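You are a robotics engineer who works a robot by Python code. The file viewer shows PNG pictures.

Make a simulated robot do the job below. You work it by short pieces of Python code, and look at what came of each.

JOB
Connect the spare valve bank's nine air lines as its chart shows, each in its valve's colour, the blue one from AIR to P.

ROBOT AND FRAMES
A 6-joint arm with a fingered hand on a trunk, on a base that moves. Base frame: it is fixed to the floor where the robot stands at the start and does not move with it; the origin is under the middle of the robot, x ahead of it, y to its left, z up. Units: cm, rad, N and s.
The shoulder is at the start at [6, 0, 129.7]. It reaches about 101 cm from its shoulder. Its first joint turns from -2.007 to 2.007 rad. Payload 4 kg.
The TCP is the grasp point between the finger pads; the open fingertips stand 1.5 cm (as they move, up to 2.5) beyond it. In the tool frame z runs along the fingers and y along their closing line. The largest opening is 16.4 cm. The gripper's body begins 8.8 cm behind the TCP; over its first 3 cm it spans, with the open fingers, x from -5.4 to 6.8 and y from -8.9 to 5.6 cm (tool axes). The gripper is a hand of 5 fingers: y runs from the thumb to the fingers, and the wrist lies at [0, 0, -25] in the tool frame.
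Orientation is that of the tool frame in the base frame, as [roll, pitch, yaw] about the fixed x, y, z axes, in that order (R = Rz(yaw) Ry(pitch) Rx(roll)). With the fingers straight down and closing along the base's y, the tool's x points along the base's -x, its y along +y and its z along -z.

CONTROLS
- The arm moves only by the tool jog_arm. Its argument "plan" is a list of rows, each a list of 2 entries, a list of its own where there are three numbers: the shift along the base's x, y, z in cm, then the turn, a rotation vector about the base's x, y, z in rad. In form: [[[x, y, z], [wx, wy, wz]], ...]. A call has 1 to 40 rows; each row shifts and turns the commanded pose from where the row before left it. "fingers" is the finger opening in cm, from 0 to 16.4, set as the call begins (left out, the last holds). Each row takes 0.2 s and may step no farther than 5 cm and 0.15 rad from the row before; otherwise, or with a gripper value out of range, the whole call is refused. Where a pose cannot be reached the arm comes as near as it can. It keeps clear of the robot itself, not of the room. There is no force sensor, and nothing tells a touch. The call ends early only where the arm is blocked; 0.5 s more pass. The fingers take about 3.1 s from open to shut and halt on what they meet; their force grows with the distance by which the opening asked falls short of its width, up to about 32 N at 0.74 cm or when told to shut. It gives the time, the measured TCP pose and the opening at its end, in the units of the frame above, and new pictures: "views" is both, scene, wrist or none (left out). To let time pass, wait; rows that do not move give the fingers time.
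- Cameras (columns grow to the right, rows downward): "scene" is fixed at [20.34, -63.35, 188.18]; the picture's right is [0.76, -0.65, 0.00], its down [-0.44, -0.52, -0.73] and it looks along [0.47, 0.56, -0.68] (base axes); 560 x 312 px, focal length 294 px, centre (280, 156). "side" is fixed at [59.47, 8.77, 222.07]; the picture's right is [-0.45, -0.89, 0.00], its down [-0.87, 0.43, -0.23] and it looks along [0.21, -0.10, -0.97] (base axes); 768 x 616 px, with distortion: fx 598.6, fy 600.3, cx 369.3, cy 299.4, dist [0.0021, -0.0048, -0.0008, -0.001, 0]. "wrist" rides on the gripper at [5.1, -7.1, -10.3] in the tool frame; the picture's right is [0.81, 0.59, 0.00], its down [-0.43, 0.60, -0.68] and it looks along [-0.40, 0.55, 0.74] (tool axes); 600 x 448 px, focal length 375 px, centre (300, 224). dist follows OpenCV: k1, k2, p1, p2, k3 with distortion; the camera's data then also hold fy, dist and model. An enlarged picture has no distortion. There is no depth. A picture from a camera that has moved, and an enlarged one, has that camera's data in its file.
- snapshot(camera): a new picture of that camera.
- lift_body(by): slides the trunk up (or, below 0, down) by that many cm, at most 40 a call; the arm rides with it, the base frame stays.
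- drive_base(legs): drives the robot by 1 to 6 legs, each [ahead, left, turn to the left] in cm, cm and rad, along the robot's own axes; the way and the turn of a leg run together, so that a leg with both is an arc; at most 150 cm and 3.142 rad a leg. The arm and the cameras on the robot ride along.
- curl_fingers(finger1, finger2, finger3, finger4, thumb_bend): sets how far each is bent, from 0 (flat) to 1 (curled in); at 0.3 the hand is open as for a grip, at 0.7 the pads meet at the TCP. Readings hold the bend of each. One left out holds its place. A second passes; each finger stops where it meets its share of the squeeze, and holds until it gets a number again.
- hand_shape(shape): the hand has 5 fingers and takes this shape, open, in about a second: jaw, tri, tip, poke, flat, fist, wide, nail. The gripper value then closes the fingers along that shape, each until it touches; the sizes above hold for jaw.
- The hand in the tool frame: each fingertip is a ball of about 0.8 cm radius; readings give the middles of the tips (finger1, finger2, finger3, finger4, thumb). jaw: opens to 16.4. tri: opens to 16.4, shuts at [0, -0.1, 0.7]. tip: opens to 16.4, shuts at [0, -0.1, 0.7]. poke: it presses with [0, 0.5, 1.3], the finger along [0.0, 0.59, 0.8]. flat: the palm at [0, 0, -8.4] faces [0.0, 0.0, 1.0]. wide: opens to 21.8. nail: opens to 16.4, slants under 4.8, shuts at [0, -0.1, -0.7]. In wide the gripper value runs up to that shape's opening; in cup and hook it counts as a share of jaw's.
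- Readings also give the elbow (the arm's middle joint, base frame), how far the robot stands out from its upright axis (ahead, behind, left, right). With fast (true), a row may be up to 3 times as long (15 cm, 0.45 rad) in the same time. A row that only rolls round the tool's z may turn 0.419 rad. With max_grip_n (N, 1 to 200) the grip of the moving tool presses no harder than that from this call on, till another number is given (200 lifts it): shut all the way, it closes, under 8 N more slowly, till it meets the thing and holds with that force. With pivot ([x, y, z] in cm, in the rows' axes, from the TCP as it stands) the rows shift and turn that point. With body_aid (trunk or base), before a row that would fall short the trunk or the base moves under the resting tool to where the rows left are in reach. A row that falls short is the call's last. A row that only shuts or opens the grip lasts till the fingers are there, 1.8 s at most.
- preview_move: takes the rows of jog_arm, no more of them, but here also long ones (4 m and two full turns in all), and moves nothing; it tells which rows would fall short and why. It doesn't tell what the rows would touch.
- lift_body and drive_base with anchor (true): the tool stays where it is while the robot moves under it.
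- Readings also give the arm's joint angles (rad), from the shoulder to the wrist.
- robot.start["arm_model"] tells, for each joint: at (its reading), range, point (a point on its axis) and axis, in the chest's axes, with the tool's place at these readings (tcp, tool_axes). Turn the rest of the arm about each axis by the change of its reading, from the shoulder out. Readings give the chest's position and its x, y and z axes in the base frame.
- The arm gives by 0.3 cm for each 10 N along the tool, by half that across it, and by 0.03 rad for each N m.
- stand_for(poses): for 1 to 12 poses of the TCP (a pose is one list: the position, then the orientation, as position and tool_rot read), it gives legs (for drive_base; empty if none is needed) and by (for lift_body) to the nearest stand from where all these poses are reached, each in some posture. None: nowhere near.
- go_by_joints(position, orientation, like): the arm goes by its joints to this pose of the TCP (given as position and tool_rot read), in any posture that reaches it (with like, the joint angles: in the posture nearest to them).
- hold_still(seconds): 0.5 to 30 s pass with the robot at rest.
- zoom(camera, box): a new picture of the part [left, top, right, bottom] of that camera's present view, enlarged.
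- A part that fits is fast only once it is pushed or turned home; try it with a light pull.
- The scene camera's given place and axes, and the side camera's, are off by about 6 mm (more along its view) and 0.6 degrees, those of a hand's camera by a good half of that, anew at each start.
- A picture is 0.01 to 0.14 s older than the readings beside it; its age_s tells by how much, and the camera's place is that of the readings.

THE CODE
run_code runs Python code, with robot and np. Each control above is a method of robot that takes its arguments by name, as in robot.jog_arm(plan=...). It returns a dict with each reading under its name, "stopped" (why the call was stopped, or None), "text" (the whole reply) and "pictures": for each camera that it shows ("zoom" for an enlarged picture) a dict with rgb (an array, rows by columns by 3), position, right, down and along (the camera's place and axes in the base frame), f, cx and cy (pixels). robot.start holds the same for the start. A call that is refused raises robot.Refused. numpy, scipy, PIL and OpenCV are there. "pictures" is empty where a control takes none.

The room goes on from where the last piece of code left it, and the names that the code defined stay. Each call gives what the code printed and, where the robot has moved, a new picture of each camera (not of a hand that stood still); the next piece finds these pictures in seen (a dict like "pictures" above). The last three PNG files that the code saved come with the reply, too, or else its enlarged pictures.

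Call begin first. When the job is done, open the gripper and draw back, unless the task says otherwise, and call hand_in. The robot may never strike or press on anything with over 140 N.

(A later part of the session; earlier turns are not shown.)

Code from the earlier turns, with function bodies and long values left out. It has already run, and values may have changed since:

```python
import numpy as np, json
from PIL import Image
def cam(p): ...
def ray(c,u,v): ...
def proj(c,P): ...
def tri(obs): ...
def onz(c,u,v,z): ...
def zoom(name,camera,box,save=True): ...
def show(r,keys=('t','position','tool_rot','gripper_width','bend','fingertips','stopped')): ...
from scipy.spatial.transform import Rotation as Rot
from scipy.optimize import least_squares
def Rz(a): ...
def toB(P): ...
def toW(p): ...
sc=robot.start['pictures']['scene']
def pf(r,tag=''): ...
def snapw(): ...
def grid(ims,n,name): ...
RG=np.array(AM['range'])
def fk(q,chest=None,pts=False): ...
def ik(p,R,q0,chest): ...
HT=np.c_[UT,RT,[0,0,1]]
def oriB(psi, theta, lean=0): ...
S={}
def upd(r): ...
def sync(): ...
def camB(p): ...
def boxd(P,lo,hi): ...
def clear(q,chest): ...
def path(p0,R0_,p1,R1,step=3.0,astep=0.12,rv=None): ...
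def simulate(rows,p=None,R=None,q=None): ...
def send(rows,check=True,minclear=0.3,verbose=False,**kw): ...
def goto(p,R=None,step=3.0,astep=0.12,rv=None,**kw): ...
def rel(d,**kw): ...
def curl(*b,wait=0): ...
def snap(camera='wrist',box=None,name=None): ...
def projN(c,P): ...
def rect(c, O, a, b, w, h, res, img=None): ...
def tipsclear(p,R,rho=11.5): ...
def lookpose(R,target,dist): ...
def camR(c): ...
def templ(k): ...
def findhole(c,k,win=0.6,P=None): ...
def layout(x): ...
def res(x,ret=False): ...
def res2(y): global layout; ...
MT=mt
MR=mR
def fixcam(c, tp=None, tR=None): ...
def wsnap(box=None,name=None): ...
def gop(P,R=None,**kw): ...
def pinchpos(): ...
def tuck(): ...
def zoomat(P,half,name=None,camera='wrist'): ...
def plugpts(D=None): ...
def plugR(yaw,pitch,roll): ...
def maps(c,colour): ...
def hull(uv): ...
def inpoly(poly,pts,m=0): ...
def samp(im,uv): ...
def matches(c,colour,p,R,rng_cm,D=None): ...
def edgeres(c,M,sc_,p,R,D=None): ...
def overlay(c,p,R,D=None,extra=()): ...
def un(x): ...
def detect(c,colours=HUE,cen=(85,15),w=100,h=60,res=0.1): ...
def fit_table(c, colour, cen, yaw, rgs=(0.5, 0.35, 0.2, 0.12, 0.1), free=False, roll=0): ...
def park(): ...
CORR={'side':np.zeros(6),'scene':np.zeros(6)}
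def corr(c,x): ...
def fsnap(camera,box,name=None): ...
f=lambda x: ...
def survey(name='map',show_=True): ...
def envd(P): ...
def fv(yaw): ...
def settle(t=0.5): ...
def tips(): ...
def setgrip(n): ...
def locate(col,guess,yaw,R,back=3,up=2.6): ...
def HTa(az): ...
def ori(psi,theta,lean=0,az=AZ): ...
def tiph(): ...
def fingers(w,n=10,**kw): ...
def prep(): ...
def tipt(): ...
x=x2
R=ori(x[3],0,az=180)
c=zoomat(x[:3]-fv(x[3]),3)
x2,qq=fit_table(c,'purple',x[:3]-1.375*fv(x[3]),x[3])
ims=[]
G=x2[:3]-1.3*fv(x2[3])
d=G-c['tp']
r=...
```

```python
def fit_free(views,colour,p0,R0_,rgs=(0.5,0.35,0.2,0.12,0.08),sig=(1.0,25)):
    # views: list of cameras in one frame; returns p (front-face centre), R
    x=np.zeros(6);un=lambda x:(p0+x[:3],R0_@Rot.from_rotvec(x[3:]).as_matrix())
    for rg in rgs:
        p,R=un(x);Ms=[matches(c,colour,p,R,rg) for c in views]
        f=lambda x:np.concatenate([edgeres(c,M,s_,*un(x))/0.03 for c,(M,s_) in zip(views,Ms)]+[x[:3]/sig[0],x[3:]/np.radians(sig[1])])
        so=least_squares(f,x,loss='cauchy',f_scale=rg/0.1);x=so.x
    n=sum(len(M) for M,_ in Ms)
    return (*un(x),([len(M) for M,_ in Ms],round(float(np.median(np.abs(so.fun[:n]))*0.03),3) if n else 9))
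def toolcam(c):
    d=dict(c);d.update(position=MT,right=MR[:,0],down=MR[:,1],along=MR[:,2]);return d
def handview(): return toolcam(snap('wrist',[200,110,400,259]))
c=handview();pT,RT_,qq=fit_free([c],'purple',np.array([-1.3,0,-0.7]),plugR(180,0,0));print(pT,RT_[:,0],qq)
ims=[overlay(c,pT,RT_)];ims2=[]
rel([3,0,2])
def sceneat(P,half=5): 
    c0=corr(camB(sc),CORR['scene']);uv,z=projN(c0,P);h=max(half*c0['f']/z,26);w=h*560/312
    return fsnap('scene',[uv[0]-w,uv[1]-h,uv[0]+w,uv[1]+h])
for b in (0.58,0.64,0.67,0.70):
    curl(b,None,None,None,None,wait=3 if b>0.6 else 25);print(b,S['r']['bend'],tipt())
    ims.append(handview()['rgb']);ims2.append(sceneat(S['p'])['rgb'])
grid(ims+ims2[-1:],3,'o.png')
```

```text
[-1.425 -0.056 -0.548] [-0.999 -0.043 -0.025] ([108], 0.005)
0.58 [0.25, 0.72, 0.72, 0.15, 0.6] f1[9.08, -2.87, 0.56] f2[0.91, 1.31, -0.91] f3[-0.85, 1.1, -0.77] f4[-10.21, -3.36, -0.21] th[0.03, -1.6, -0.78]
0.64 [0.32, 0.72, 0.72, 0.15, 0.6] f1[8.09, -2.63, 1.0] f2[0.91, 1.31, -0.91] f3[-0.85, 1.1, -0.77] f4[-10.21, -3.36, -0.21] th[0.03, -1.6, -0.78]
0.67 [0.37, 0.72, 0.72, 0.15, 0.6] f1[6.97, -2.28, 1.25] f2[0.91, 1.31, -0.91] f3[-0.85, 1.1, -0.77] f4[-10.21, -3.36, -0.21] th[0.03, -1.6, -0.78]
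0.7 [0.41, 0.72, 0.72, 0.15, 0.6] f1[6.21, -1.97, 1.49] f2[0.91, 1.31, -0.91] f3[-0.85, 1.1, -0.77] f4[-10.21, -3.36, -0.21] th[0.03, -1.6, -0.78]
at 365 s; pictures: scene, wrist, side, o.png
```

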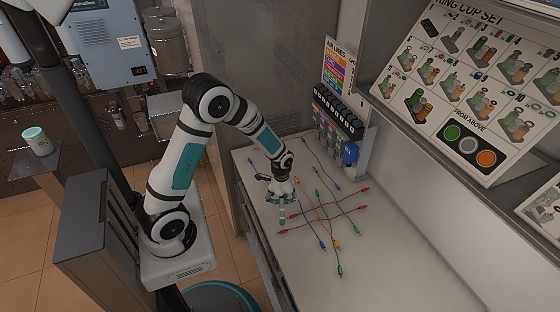

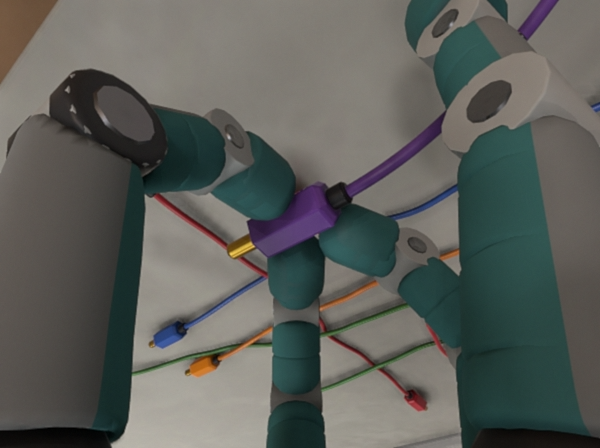

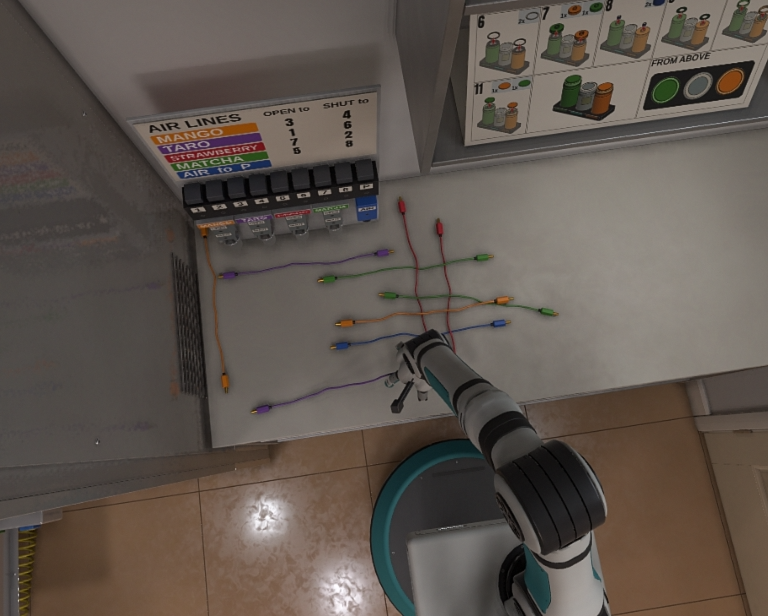

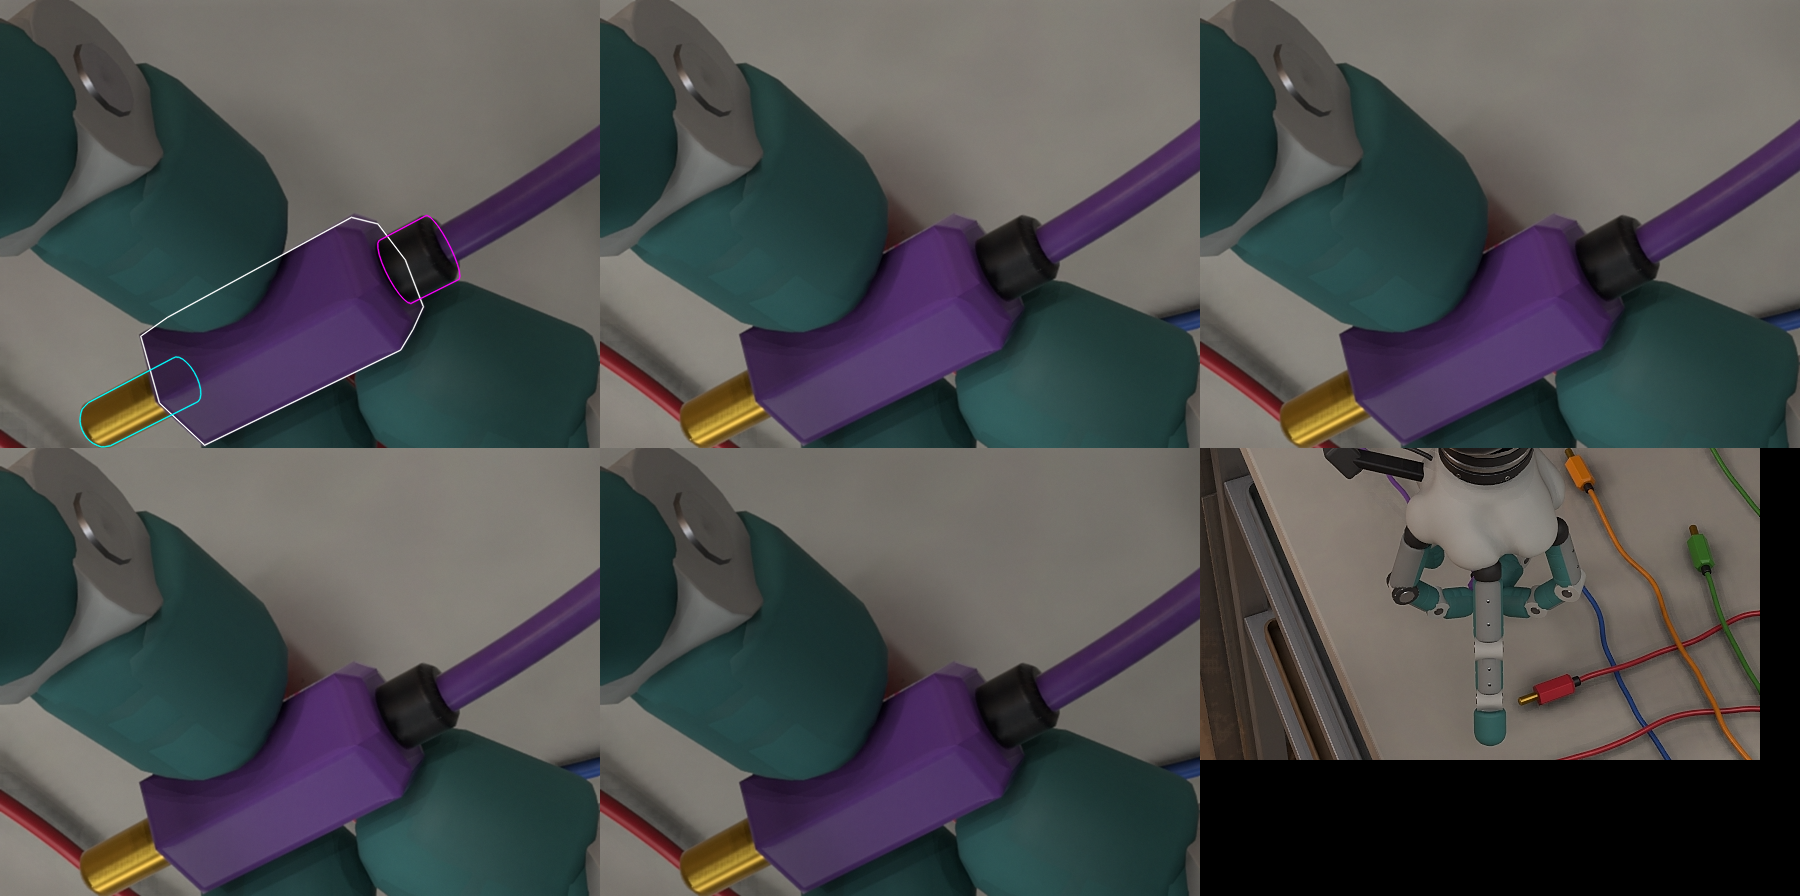

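```python
def handview(): return toolcam(snap('wrist',[190,115,410,279]))
setgrip(10);ims=[]
for b in (0.58,0.62,0.65,0.67,0.69):
    curl(b,None,None,None,None,wait=2);print(b,S['r']['bend'],tipt())
    ims.append(handview()['rgb'])
grid(ims+[sceneat(S['p'])['rgb']],3,'o.png')
```

```text
0.58 [0.46, 0.72, 0.72, 0.15, 0.6] f1[5.23, -1.7, 1.49] f2[0.91, 1.31, -0.91] f3[-0.85, 1.1, -0.77] f4[-10.21, -3.36, -0.21] th[0.03, -1.6, -0.78]
0.62 [0.53, 0.72, 0.72, 0.15, 0.6] f1[3.73, -1.2, 1.36] f2[0.91, 1.31, -0.91] f3[-0.85, 1.1, -0.77] f4[-10.21, -3.36, -0.21] th[0.03, -1.6, -0.78]
0.65 [0.62, 0.73, 0.72, 0.15, 0.59] f1[2.13, -0.75, 0.99] f2[0.91, 1.31, -0.91] f3[-0.85, 1.1, -0.77] f4[-10.21, -3.36, -0.21] th[0.01, -1.41, -0.8]
0.67 [0.65, 0.73, 0.72, 0.15, 0.59] f1[1.55, -0.54, 0.84] f2[0.91, 1.31, -0.91] f3[-0.95, 1.2, -0.84] f4[-10.21, -3.36, -0.21] th[0.01, -1.41, -0.8]
0.69 [0.65, 0.73, 0.72, 0.15, 0.59] f1[1.48, -0.42, 0.91] f2[0.8, 1.24, -0.95] f3[-0.95, 1.2, -0.84] f4[-10.21, -3.36, -0.21] th[0.01, -1.41, -0.8]
at 381 s; pictures: scene, wrist, side, o.png
```

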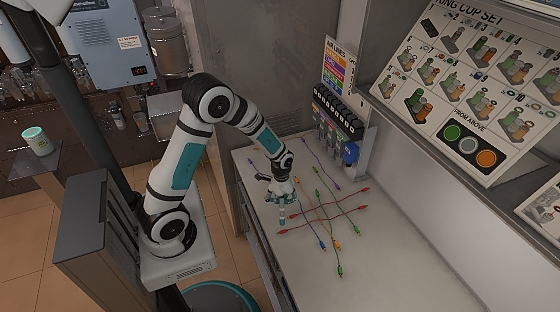

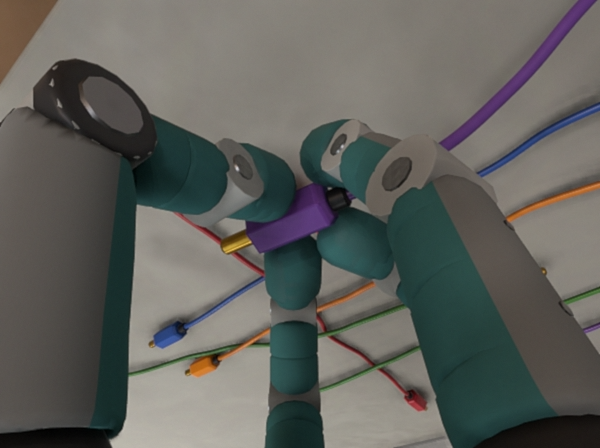

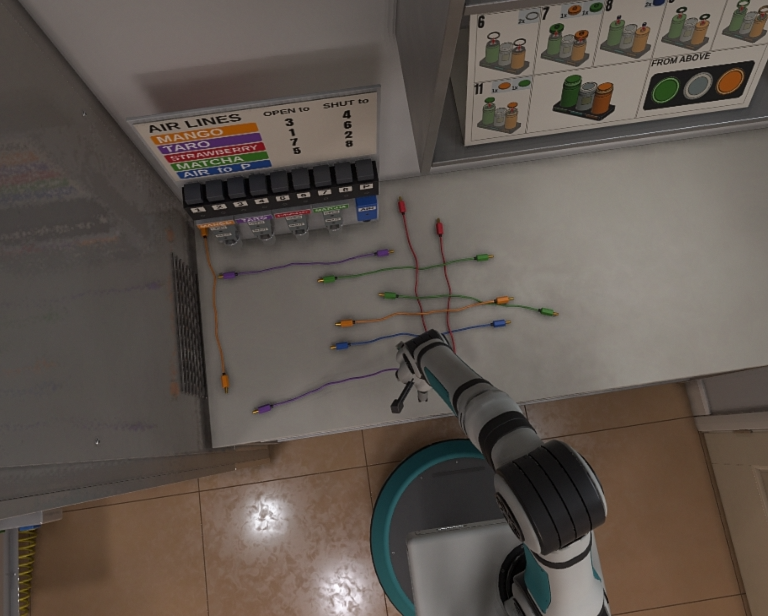

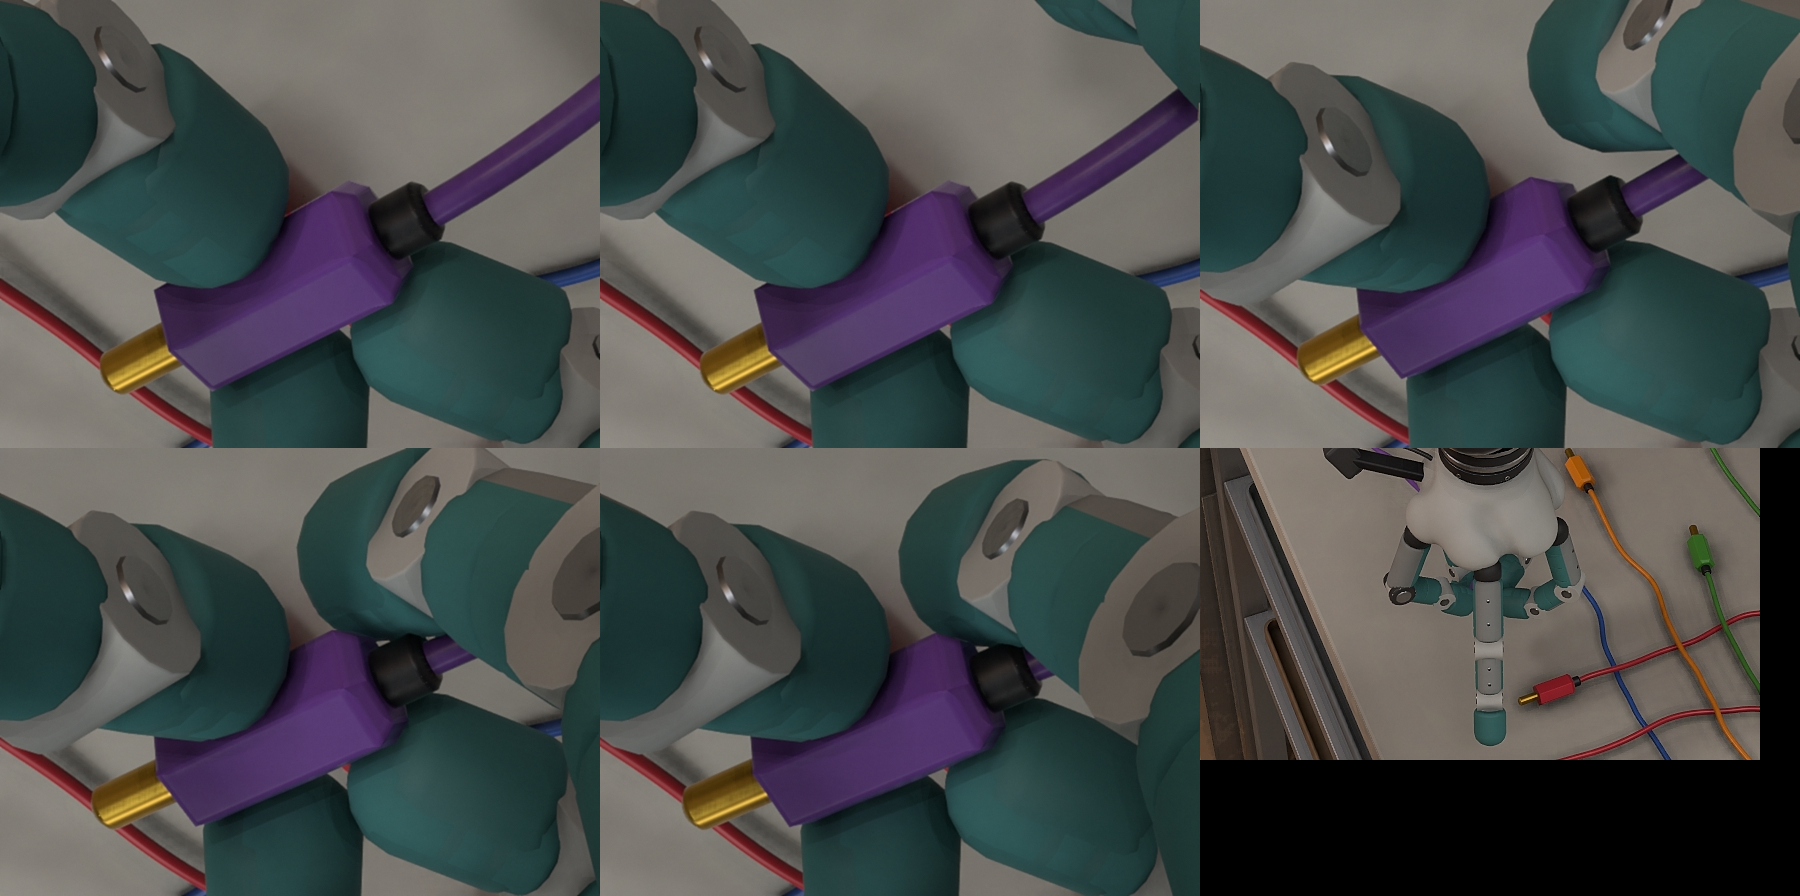

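```python
ims=[]
def track(col='purple',rgs=(0.5,0.35,0.2,0.12,0.08)):
    global pT,RT_
    c=handview();pT,RT_,qq=fit_free([c],col,pT,RT_,rgs);print('   plug',pT.round(2),RT_[:,0].round(2),qq);ims.append(overlay(c,pT,RT_))
setgrip(16)
for b in (0.72,0.72):
    curl(b,None,None,None,None,wait=2);print(b,S['r']['bend'],tipt());track()
for b in (0.70,0.68,0.68):
    curl(None,None,b,None,None,wait=2);print('f3',b,S['r']['bend'],tipt());track()
grid(ims+[sceneat(S['p'])['rgb']],3,'o.png')
```

```text
0.72 [0.67, 0.73, 0.73, 0.15, 0.59] f1[1.26, -0.36, 0.79] f2[0.8, 1.24, -0.95] f3[-0.97, 1.25, -0.92] f4[-10.21, -3.36, -0.21] th[0.01, -1.41, -0.8]
   plug [-1.48 -0.32 -0.58] [-0.99 -0.11 -0.  ] ([110], 0.007)
0.72 [0.68, 0.73, 0.73, 0.15, 0.59] f1[0.97, -0.39, 0.83] f2[0.81, 1.31, -0.99] f3[-0.97, 1.25, -0.92] f4[-10.21, -3.36, -0.21] th[0.01, -1.41, -0.8]
   plug [-1.5  -0.34 -0.66] [-0.99 -0.13 -0.  ] ([110], 0.007)
f3 0.7 [0.68, 0.73, 0.73, 0.15, 0.59] f1[0.97, -0.39, 0.83] f2[0.81, 1.31, -0.99] f3[-0.75, 1.07, -0.52] f4[-10.21, -3.36, -0.21] th[0.01, -1.41, -0.8]
   plug [-1.52 -0.38 -0.57] [-0.99 -0.16  0.  ] ([111], 0.006)
f3 0.68 [0.68, 0.73, 0.72, 0.15, 0.59] f1[0.97, -0.39, 0.83] f2[0.83, 1.32, -0.91] f3[-0.69, 1.03, -0.11] f4[-10.21, -3.36, -0.21] th[0.01, -1.41, -0.8]
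   plug [-1.56 -0.34 -0.53] [-0.99 -0.16  0.01] ([111], 0.007)
f3 0.68 [0.69, 0.73, 0.68, 0.15, 0.59] f1[0.92, -0.42, 0.73] f2[0.63, 1.34, -0.93] f3[-0.88, 1.33, 0.27] f4[-10.21, -3.36, -0.21] th[0.06, -1.42, -0.91]
   plug [-1.58 -0.2  -0.69] [-0.99 -0.11 -0.02] ([111], 0.007)
at 395 s; pictures: scene, wrist, side, o.png
```

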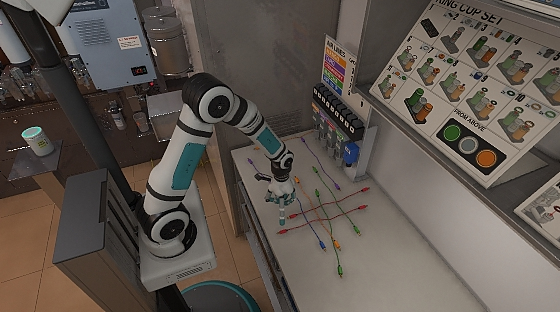

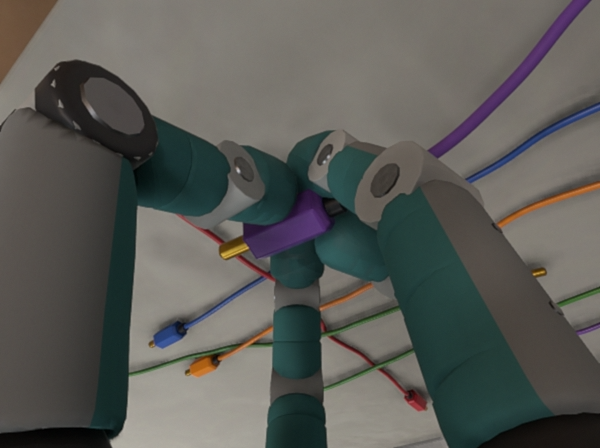

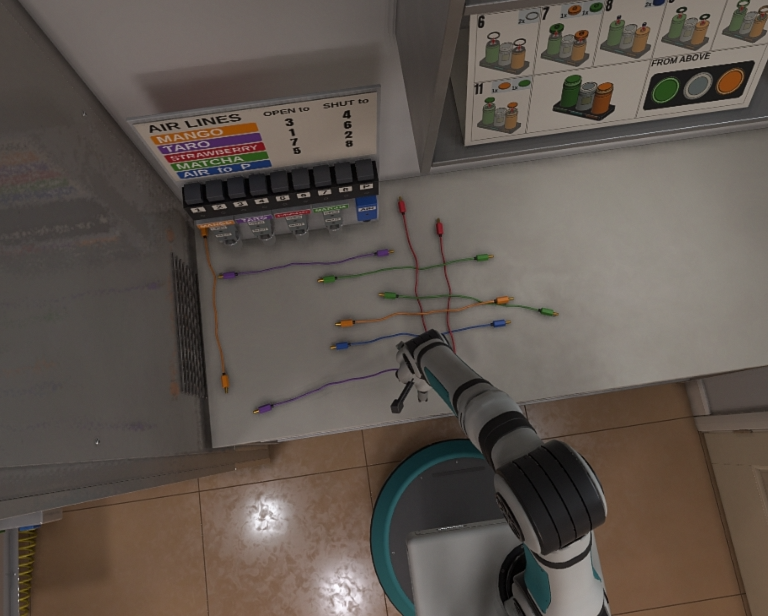

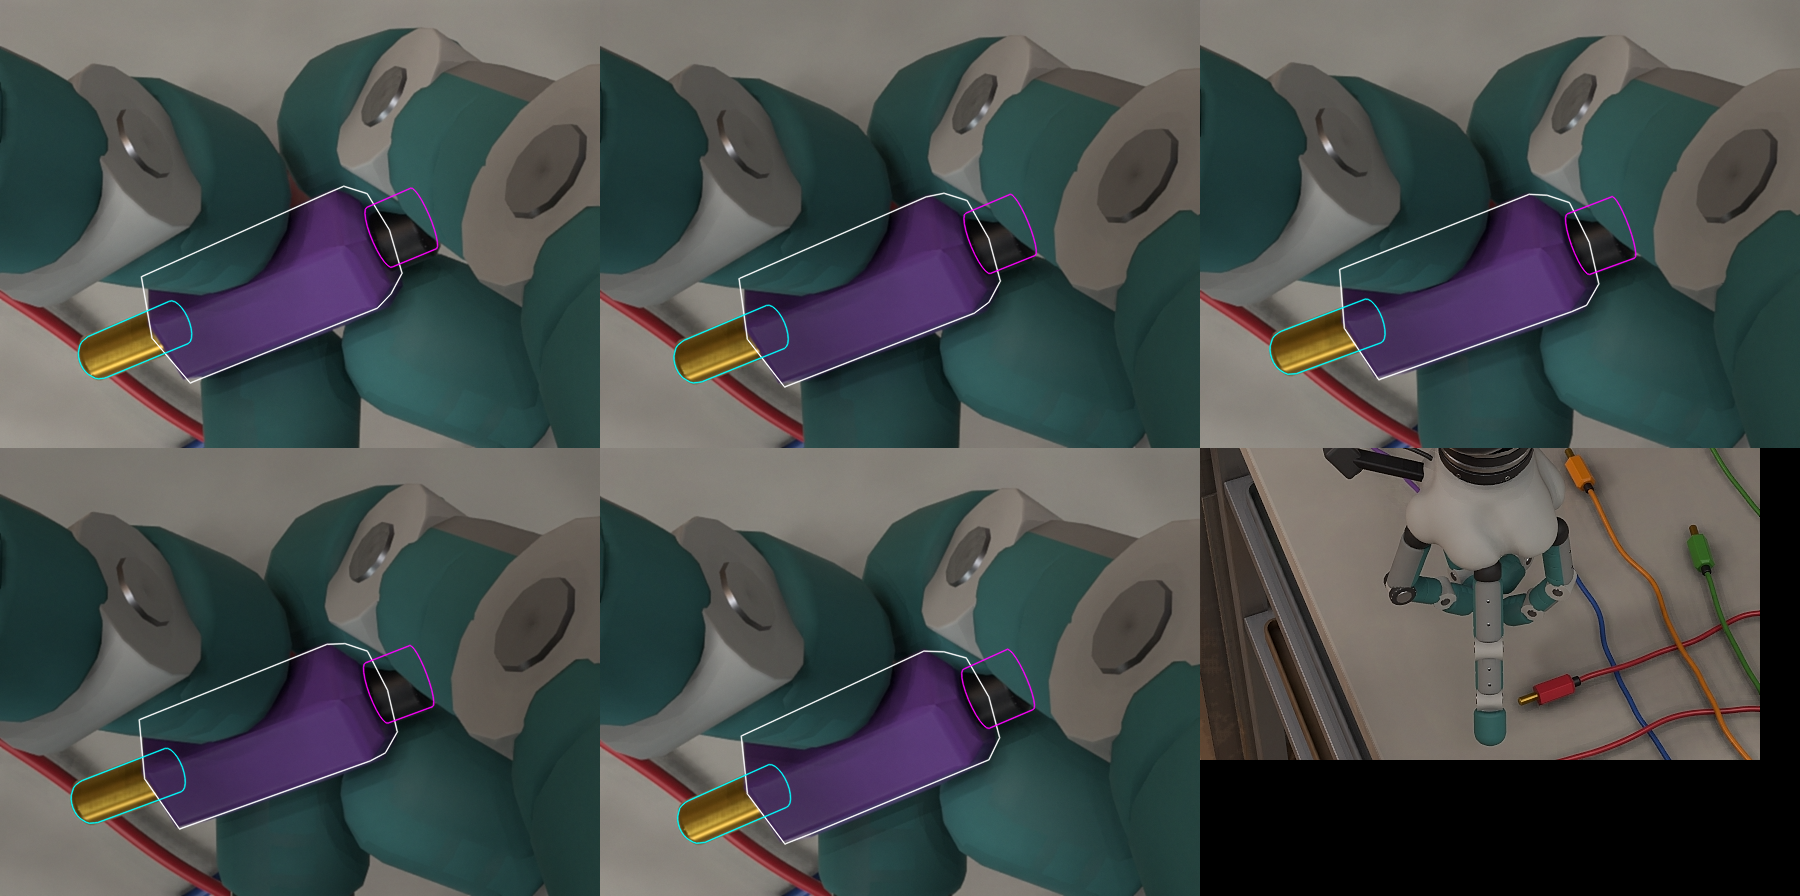

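```python
sync()
curl(0.3,None,None,None,None,wait=2);print(tipt())
goto([67,19,89],verbose=True);goto([67,19,86.3],step=1)
curl(None,0.55,0.55,None,0.55,wait=1.5);print(tipt())
rel([0,0,8]);setgrip(200)
AZ=18;HZ=HTa(AZ)
def ori(psi,theta,lean=0,az=None): return oriB(psi,theta,lean)@HT@HTa(AZ if az is None else az).T
PINT=HZ@np.array([-0.5,0,-0.75])
def prep(w=3.2):
    setgrip(200);upd(robot.hand_shape(shape='nail'));fingers(4.4,14)
    curl(None,None,None,1.0,None,wait=2.5);print(tiph())
    curl(0.92,None,None,None,None,wait=2.5);print(tiph(),S['r']['bend'])
prep()
Image.new('RGB',(8,8)).save('x.png')
```

```text
f1[3.59, -1.34, 1.51] f2[0.83, 1.3, -1.01] f3[-0.9, 1.16, 0.3] f4[-10.21, -3.36, -0.21] th[0.06, -1.42, -0.91]
at [66.82 18.73 89.06] dev [-0.18 -0.27  0.06] [-0.002 -0.001 -0.004] q [-0.4   0.59  0.    2.11 -0.02  0.44  0.47] None
at [67.17 18.86 87.29] dev [ 0.17 -0.14  0.99] [ 0.028 -0.001 -0.   ] q [-0.39  0.64  0.    2.09  0.04  0.4   0.4 ] None
f1[4.28, -1.39, 0.67] f2[2.34, 3.34, 0.01] f3[-2.32, 3.13, 0.62] f4[-10.21, -3.36, -0.21] th[-0.02, -3.19, 0.31]
f1[9.62, -6.88, -1.0] f2[2.44, 1.73, -0.74] f3[-0.86, 2.88, -0.74] f4[2.14, 0.03, -4.11] th[-0.94, -2.85, -0.75]
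f1[-1.22, 0.92, -2.41] f2[2.44, 1.73, -0.74] f3[-0.86, 2.88, -0.74] f4[2.07, 0.09, -4.96] th[-0.92, -2.75, -0.74] [0.88, 0.64, 0.64, 1.0, 0.52]
at 419 s; pictures: scene, wrist, side, x.png
```

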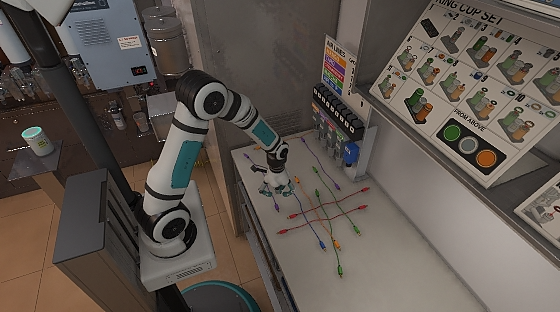

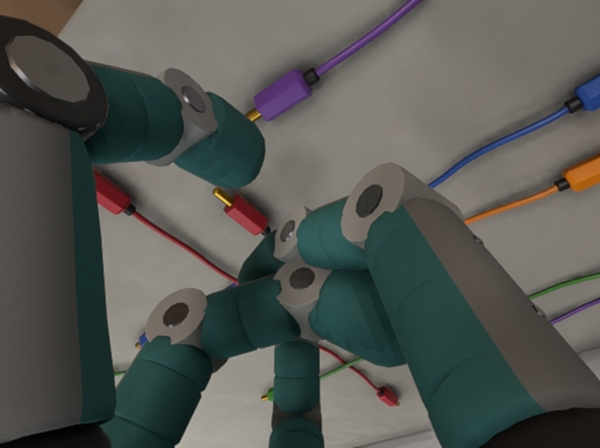

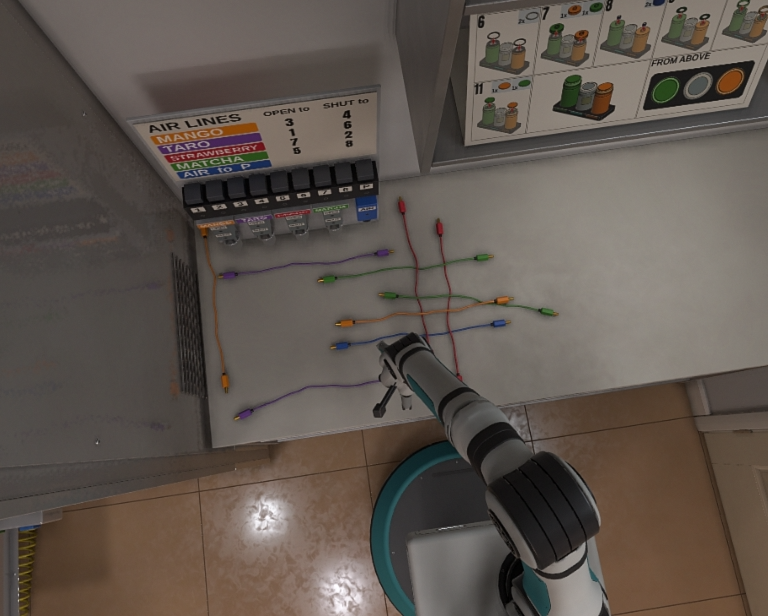

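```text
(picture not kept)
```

```python
curl(1.0,None,None,None,None,wait=1.5);print(tiph())
setgrip(5)
r=curl(None,None,0.8,None,0.8);print(r['t'],tiph(),r['bend'])
for k in range(6):
    r=settle(0.5);print(r['t'],tiph(),r['bend'])
Image.new('RGB',(8,8)).save('x.png')
```

```text
f1[-1.16, 0.95, -2.7] f2[2.44, 1.73, -0.74] f3[-0.86, 2.88, -0.74] f4[2.17, 0.01, -5.25] th[-0.91, -2.86, -0.73]
422.6 f1[-1.07, 0.77, -2.58] f2[2.44, 1.73, -0.74] f3[-0.81, 2.39, -0.37] f4[2.27, 0.04, -5.07] th[-0.8, -2.31, -0.17] [0.88, 0.64, 0.65, 1.0, 0.59]
423.1 f1[-1.07, 0.77, -2.58] f2[2.44, 1.73, -0.74] f3[-0.67, 2.36, -0.43] f4[2.27, 0.04, -5.07] th[-0.58, -1.99, 0.08] [0.88, 0.64, 0.66, 1.0, 0.62]
423.6 f1[-1.07, 0.77, -2.58] f2[2.44, 1.73, -0.74] f3[-0.71, 2.13, -0.39] f4[2.27, 0.04, -5.07] th[-0.56, -1.76, 0.21] [0.88, 0.64, 0.68, 1.0, 0.64]
424.1 f1[-1.07, 0.77, -2.58] f2[2.44, 1.73, -0.74] f3[-0.57, 1.83, -0.44] f4[2.27, 0.04, -5.07] th[-0.54, -1.55, 0.37] [0.88, 0.64, 0.69, 1.0, 0.65]
424.6 f1[-1.07, 0.77, -2.58] f2[2.44, 1.73, -0.74] f3[-0.58, 1.68, -0.41] f4[2.27, 0.04, -5.07] th[-0.33, -0.99, 0.32] [0.88, 0.64, 0.7, 1.0, 0.67]
425.1 f1[-1.07, 0.77, -2.58] f2[2.44, 1.73, -0.74] f3[-0.47, 1.51, -0.41] f4[2.27, 0.04, -5.07] th[-0.04, -0.13, -0.1] [0.88, 0.64, 0.71, 1.0, 0.7]
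425.6 f1[-1.07, 0.77, -2.58] f2[2.44, 1.73, -0.74] f3[-0.49, 1.46, -0.32] f4[2.27, 0.04, -5.07] th[0.16, 0.3, -0.37] [0.88, 0.64, 0.71, 1.0, 0.75]
at 426 s; pictures: scene, wrist, side, x.png
```

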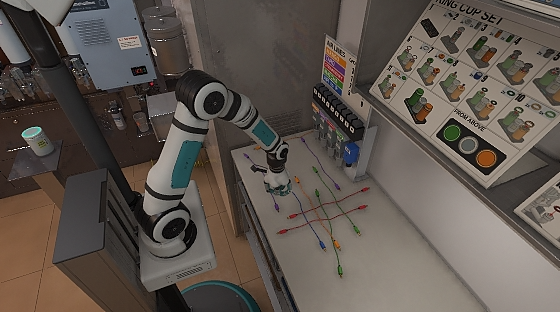

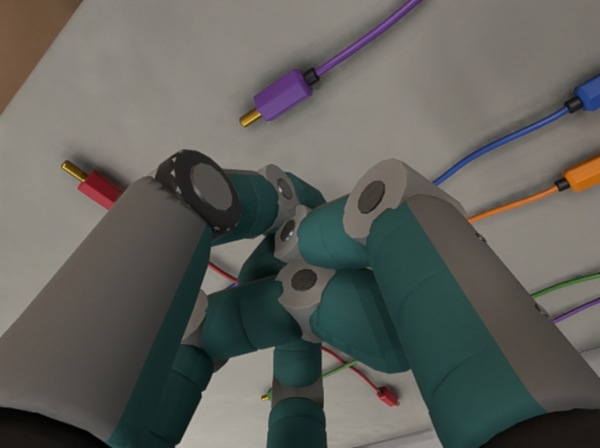

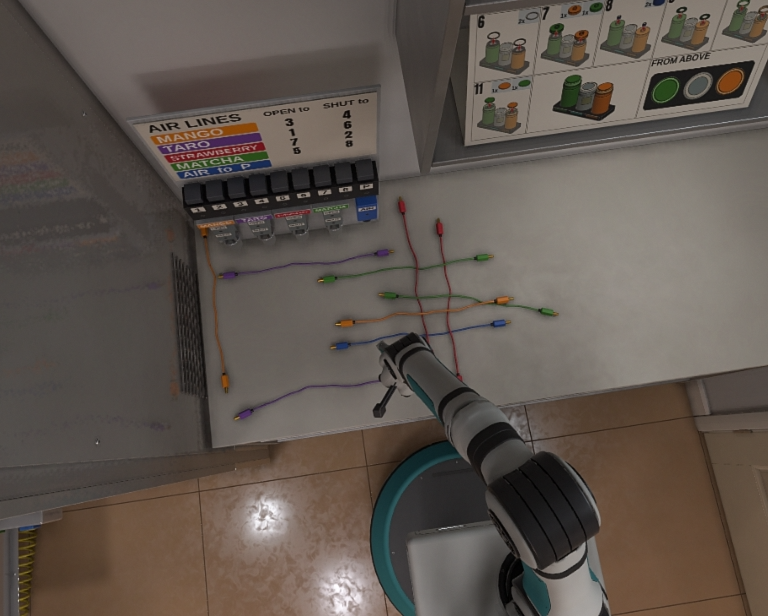

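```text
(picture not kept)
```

```python
def prep(w=3.2):
    setgrip(200);curl(.4,.4,.4,.4,.4,wait=1);upd(robot.hand_shape(shape='nail'));fingers(w,16)
    curl(None,None,None,1.0,None,wait=2.5)
    curl(1.0,None,None,None,None,wait=2.5);print(tiph(),S['r']['bend'])
prep()
c=wsnap();ds=detect(c,['purple'],cen=(67,19),w=20,h=20);print(ds)
x,qq=fit_table(c,'purple',ds[0][1],ds[0][2]);print(x,qq)
sync()
```

```text
f1[-1.21, 0.9, -2.44] f2[1.95, 1.33, -0.83] f3[-0.74, 2.23, -0.79] f4[2.08, 0.03, -4.99] th[-0.75, -2.25, -0.81] [0.89, 0.68, 0.68, 1.0, 0.57]
[('purple', array([66.531, 18.329, 85.6  ]), -93.54007123931017, 1.05)]
[ 66.432  17.089  85.597 -94.67    0.047  -8.192] (119, 0.008)
at 443 s; pictures: scene, wrist, side
```

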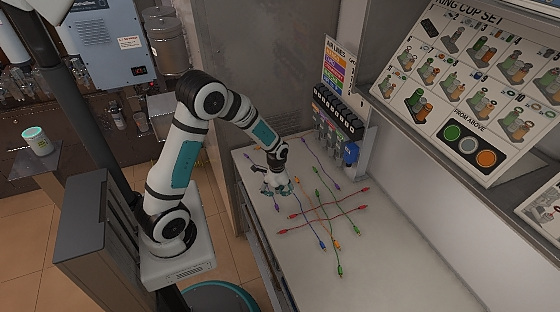

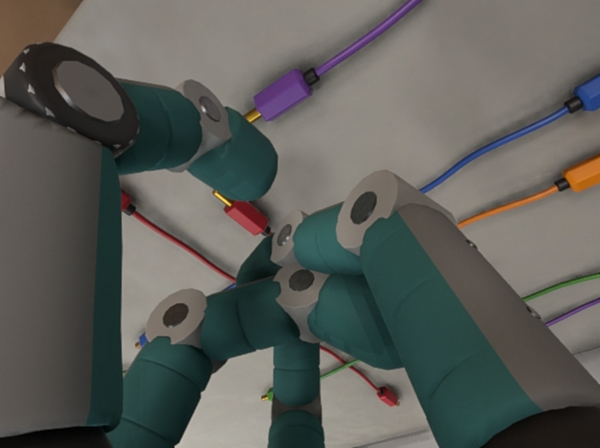

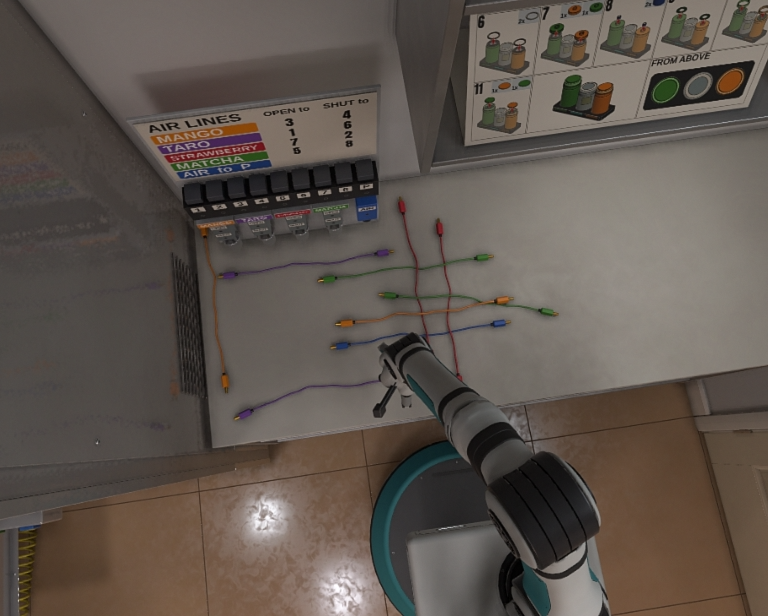

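```python
def allik(p,R,chest=None):
    chest=chest or S['chest'];out=[]
    global RG
    old=RG.copy();RG=old.copy();RG[4]=[-9,9];RG[6]=[-9,9];RG[5]=[-3,3]
    try: q,e=ik(p,R,[-.5,.7,0,1.6,-1,.7,0],chest)
    finally: RG=old
    wr=lambda a:(a+np.pi)%(2*np.pi)-np.pi
    if q[5]<0: q[4]+=np.pi;q[5]*=-1;q[6]+=np.pi
    q[4]=wr(q[4]);q[6]=wr(q[6]);q2=q.copy();q2[4]=wr(q[4]+np.pi);q2[5]=-q[5];q2[6]=wr(q[6]+np.pi)
    return q,q2,e
for dz in (0,-15):
  ch=(S['chest'][0]+[0,0,dz],S['chest'][1]);print('trunk',dz)
  for nm,P,R in [('pk-95',(66,18,85.7),ori(-95,45)),('pk-90',(80,-7,85.7),ori(-90,45)),('pk-45',(78,25,85.7),ori(-45,45)),('pk0',(78,30,85.7),ori(0,45)),('pk0red',(104,8,85.7),ori(0,45)),
      ('MS0',(98,52.3,99.4),ori(0,55,20)),('MS40',(98,52.3,99.4),ori(0,55,40)),('GS',(98,29,99.4),ori(0,55,20)),('s1',(98,53.5,112.9),ori(0,55,40)),('s5',(98,37.5,112.9),ori(0,55,40)),('sP',(98,21.5,112.9),ori(0,55,40))]:
    q,q2,e=allik(np.array(P)-R@PINT,R,ch);print('  ',nm,q.round(2),q2[4:].round(2),round(e,3))
```

```text
trunk 0
   pk-95 [-0.68  0.98  0.    1.72 -0.6   1.12 -2.23] [ 2.54 -1.12  0.91] 0.0
   pk-90 [-0.15  1.01  0.    1.66 -1.04  0.95 -2.48] [ 2.11 -0.95  0.66] 0.0
   pk-45 [-0.73  0.99  0.    1.71 -1.21  0.85 -2.49] [ 1.93 -0.85  0.65] 0.0
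   pk0 [-0.68  0.88  0.    1.98 -2.23  0.59 -2.19] [ 0.92 -0.59  0.95] 0.0
   pk0red [-0.1   1.13  0.    1.37 -2.7   0.16 -2.25] [ 0.44 -0.16  0.89] 0.0
   MS0 [-0.72  1.13  0.    1.06 -1.56  0.4  -2.78] [ 1.58 -0.4   0.37] 0.0
   MS40 [-0.67  1.1   0.    1.2  -2.42  0.34 -1.67] [ 0.72 -0.34  1.47] 0.0
   GS [-0.41  0.83  0.    1.66 -2.75  0.37 -1.74] [ 0.39 -0.37  1.4 ] 0.0
   s1 [-0.69  0.89  0.    1.21 -1.82  0.24 -2.28] [ 1.32 -0.24  0.86] 0.0
   s5 [-0.47  0.66  0.    1.62 -2.98  0.26 -1.22] [ 0.16 -0.26  1.92] 0.0
   sP [-0.2   0.54  0.    1.82  2.57  0.39 -0.65] [-0.57 -0.39  2.49] 0.0
trunk -15
   pk-95 [-0.68  0.64  0.    1.83 -0.56  1.31 -2.36] [ 2.58 -1.31  0.78] 0.0
   pk-90 [-0.15  0.68  0.    1.77 -0.92  1.07 -2.69] [ 2.22 -1.07  0.45] 0.0
   pk-45 [-0.73  0.65  0.    1.82 -1.05  0.95 -2.75] [ 2.09 -0.95  0.39] 0.0
   pk0 [-0.68  0.5   0.    2.1  -1.81  0.47 -2.67] [ 1.33 -0.47  0.48] 0.0
   pk0red [-0.1   0.82  0.    1.49 -1.05  0.08  2.37] [ 2.09 -0.08 -0.77] 0.0
   MS0 [-0.72  0.91  0.    1.08 -1.11  0.45  3.02] [ 2.03 -0.45 -0.13] 0.0
   MS40 [-0.67  0.85  0.    1.24 -1.81  0.23 -2.3 ] [ 1.33 -0.23  0.84] 0.0
   GS [-0.41  0.56  0.    1.68 -2.13  0.16 -2.38] [ 1.01 -0.16  0.76] 0.0
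   s1 [-0.69  0.74  0.    1.08 -0.84  0.32  2.98] [ 2.3  -0.32 -0.16] 0.0
   s5 [-0.47  0.47  0.    1.51 -0.76  0.06  2.83] [ 2.39 -0.06 -0.31] 0.0
   sP [-0.2   0.33  0.    1.72  1.63  0.21  0.33] [-1.52 -0.21 -2.81] 0.0
at 443 s; pictures: none, as the robot has not moved
```

```python
def lowtip(p,R): return min((p+R@np.array(t))[2] for t in S['r']['fingertips'])
TH=45
goto([67,19,96],verbose=True)
goto([67,19,96],ori(-95,0),rv=Rot.from_matrix(ori(-95,0)@S['cR'].T).as_rotvec(),verbose=True)
PINT=HZ@np.array([-0.55,-0.5,-0.6])
R=ori(x[3]-6,TH)
G=x[:3]-1.7*fv(x[3])
gop(G+[0,0,8]-2*fv(x[3]),R,verbose=True)
gop(G+[0,0,2.2]-1.5*fv(x[3]),R);settle()
c=zoomat(x[:3]-fv(x[3]),3);x2,qq=fit_table(c,'purple',x[:3]-1.375*fv(x[3]),x[3],free=True);print(x,x2,qq,c['tp']-S['cp'])
ims=[overlay(c,x2[:3],plugR(*x2[3:]))]
grid(ims,1,'o.png');print(tips().round(2))
```

```text
at [66.9  18.97 95.98] dev [-0.1  -0.03 -0.02] [0. 0. 0.] q [-0.4   0.41  0.    2.13 -0.    0.6   0.46] None
Traceback (most recent call last):
  File "code46", line 5, in <module>
    goto([67,19,96],ori(-95,0),rv=Rot.from_matrix(ori(-95,0)@S['cR'].T).as_rotvec(),verbose=True)
    ~~~~^^^^^^^^^^^^^^^^^^^^^^^^^^^^^^^^^^^^^^^^^^^^^^^^^^^^^^^^^^^^^^^^^^^^^^^^^^^^^^^^^^^^^^^^^
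  File "code11", line 56, in goto
    return send(path(S['cp'],S['cR'],np.array(p,float),R,step,astep,rv),**kw)
  File "code11", line 44, in send
    raise RuntimeError('plan refused: '+str({k:s[k] for k in('q','err','jump','clear','j6')}))
RuntimeError: plan refused: {'q': array([-0.401,  0.421,  0.   ,  2.128,  0.002,  0.591,  3.002]), 'err': np.float64(0.3072267628708896), 'jump': np.float64(0.12078521224304434), 'clear': (np.float64(16.299488149178938), 'palm', 'table'), 'j6': np.float64(0.5913407104775538)}
at 444 s; pictures: scene, wrist, side
```

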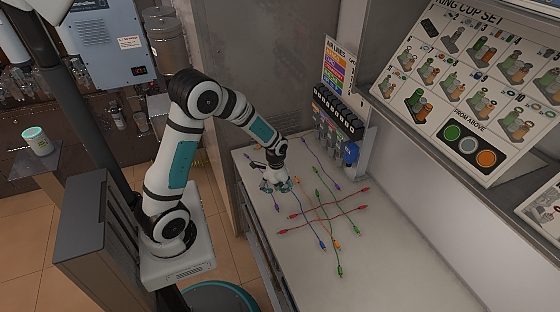

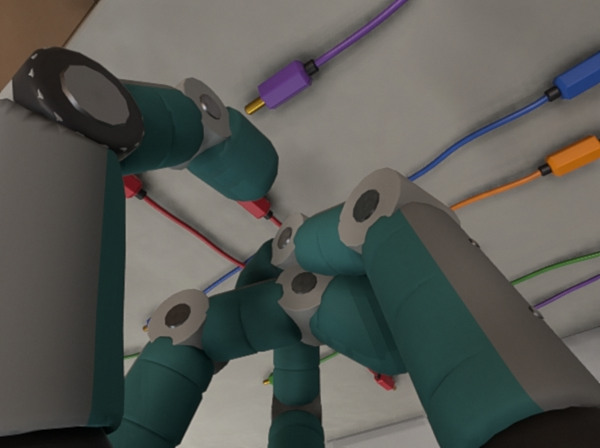

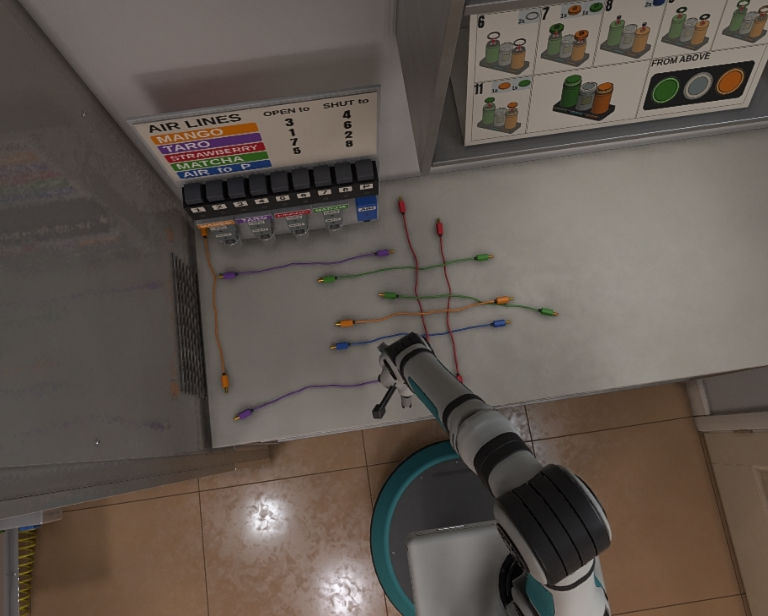

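```python
def rows_from(poses,step=3.0,astep=0.12):
    rows=[];p,R=S['cp'],S['cR']
    for p1,R1 in poses: rows+=path(p,R,p1,R1,step,astep);p,R=p1,R1
    return rows
def gotoj(p,R,straight=True,**kw):
    p=np.array(p,float);q1,q2,e=allik(p,R);q0=S['q'].copy()
    if e>1e-3 or np.any(q1<RG[:,0]-1e-6) or np.any(q1>RG[:,1]+1e-6): raise RuntimeError('no ik %s %s'%(q1.round(2),e))
    p0,R0_=fk(q0,S['chest']);dR=Rot.from_matrix(S['cR']@R0_.T).as_rotvec()
    n=int(max(2,np.ceil(np.abs(q1-q0).max()/0.09),np.ceil(np.linalg.norm(p-S['cp'])/2.8)));poses=[]
    for k in range(1,n+1):
        t=k/n;pk,Rk=fk(q0+(q1-q0)*t,S['chest'])
        poses.append((S['cp']+(p-S['cp'])*t if straight else pk+(S['cp']-p0)*(1-t),Rot.from_rotvec(dR*(1-t)).as_matrix()@Rk))
    poses[-1]=(p,R)
    return send(rows_from(poses,3.5,0.14),**kw)
def gopj(P,R,**kw): return gotoj(np.array(P,float)-R@PINT,R,**kw)
PINT=HZ@np.array([-0.55,-0.5,-0.6])
R=ori(x[3]-6,TH)
G=x[:3]-1.7*fv(x[3])
gopj(G+[0,0,11]-2*fv(x[3]),R,verbose=True)
gop(G+[0,0,2.2]-1.5*fv(x[3]),R);settle()
c=zoomat(x[:3]-fv(x[3]),3);x2,qq=fit_table(c,'purple',x[:3]-1.375*fv(x[3]),x[3],free=True);print(x,x2,qq,c['tp']-S['cp'])
ims=[overlay(c,x2[:3],plugR(*x2[3:]))]
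grid(ims,1,'o.png');print(tips().round(2))
```

```text
at [65.88 20.04 96.86] dev [-0.22 -0.03  0.3 ] [-0.001  0.006  0.008] q [-0.7   0.77  0.    1.71 -0.48  1.34 -2.3 ] None
[ 66.432  17.089  85.597 -94.67    0.047  -8.192] [ 66.541  16.977  85.537 -94.717   1.133   0.756] (101, 0.004) [-0.08   0.053  0.159]
[[65.49 22.77 89.14]
 [64.44 19.17 89.96]
 [63.88 21.17 88.03]
 [66.17 21.87 93.4 ]
 [68.29 20.39 88.02]]
at 452 s; pictures: scene, wrist, side, o.png
```

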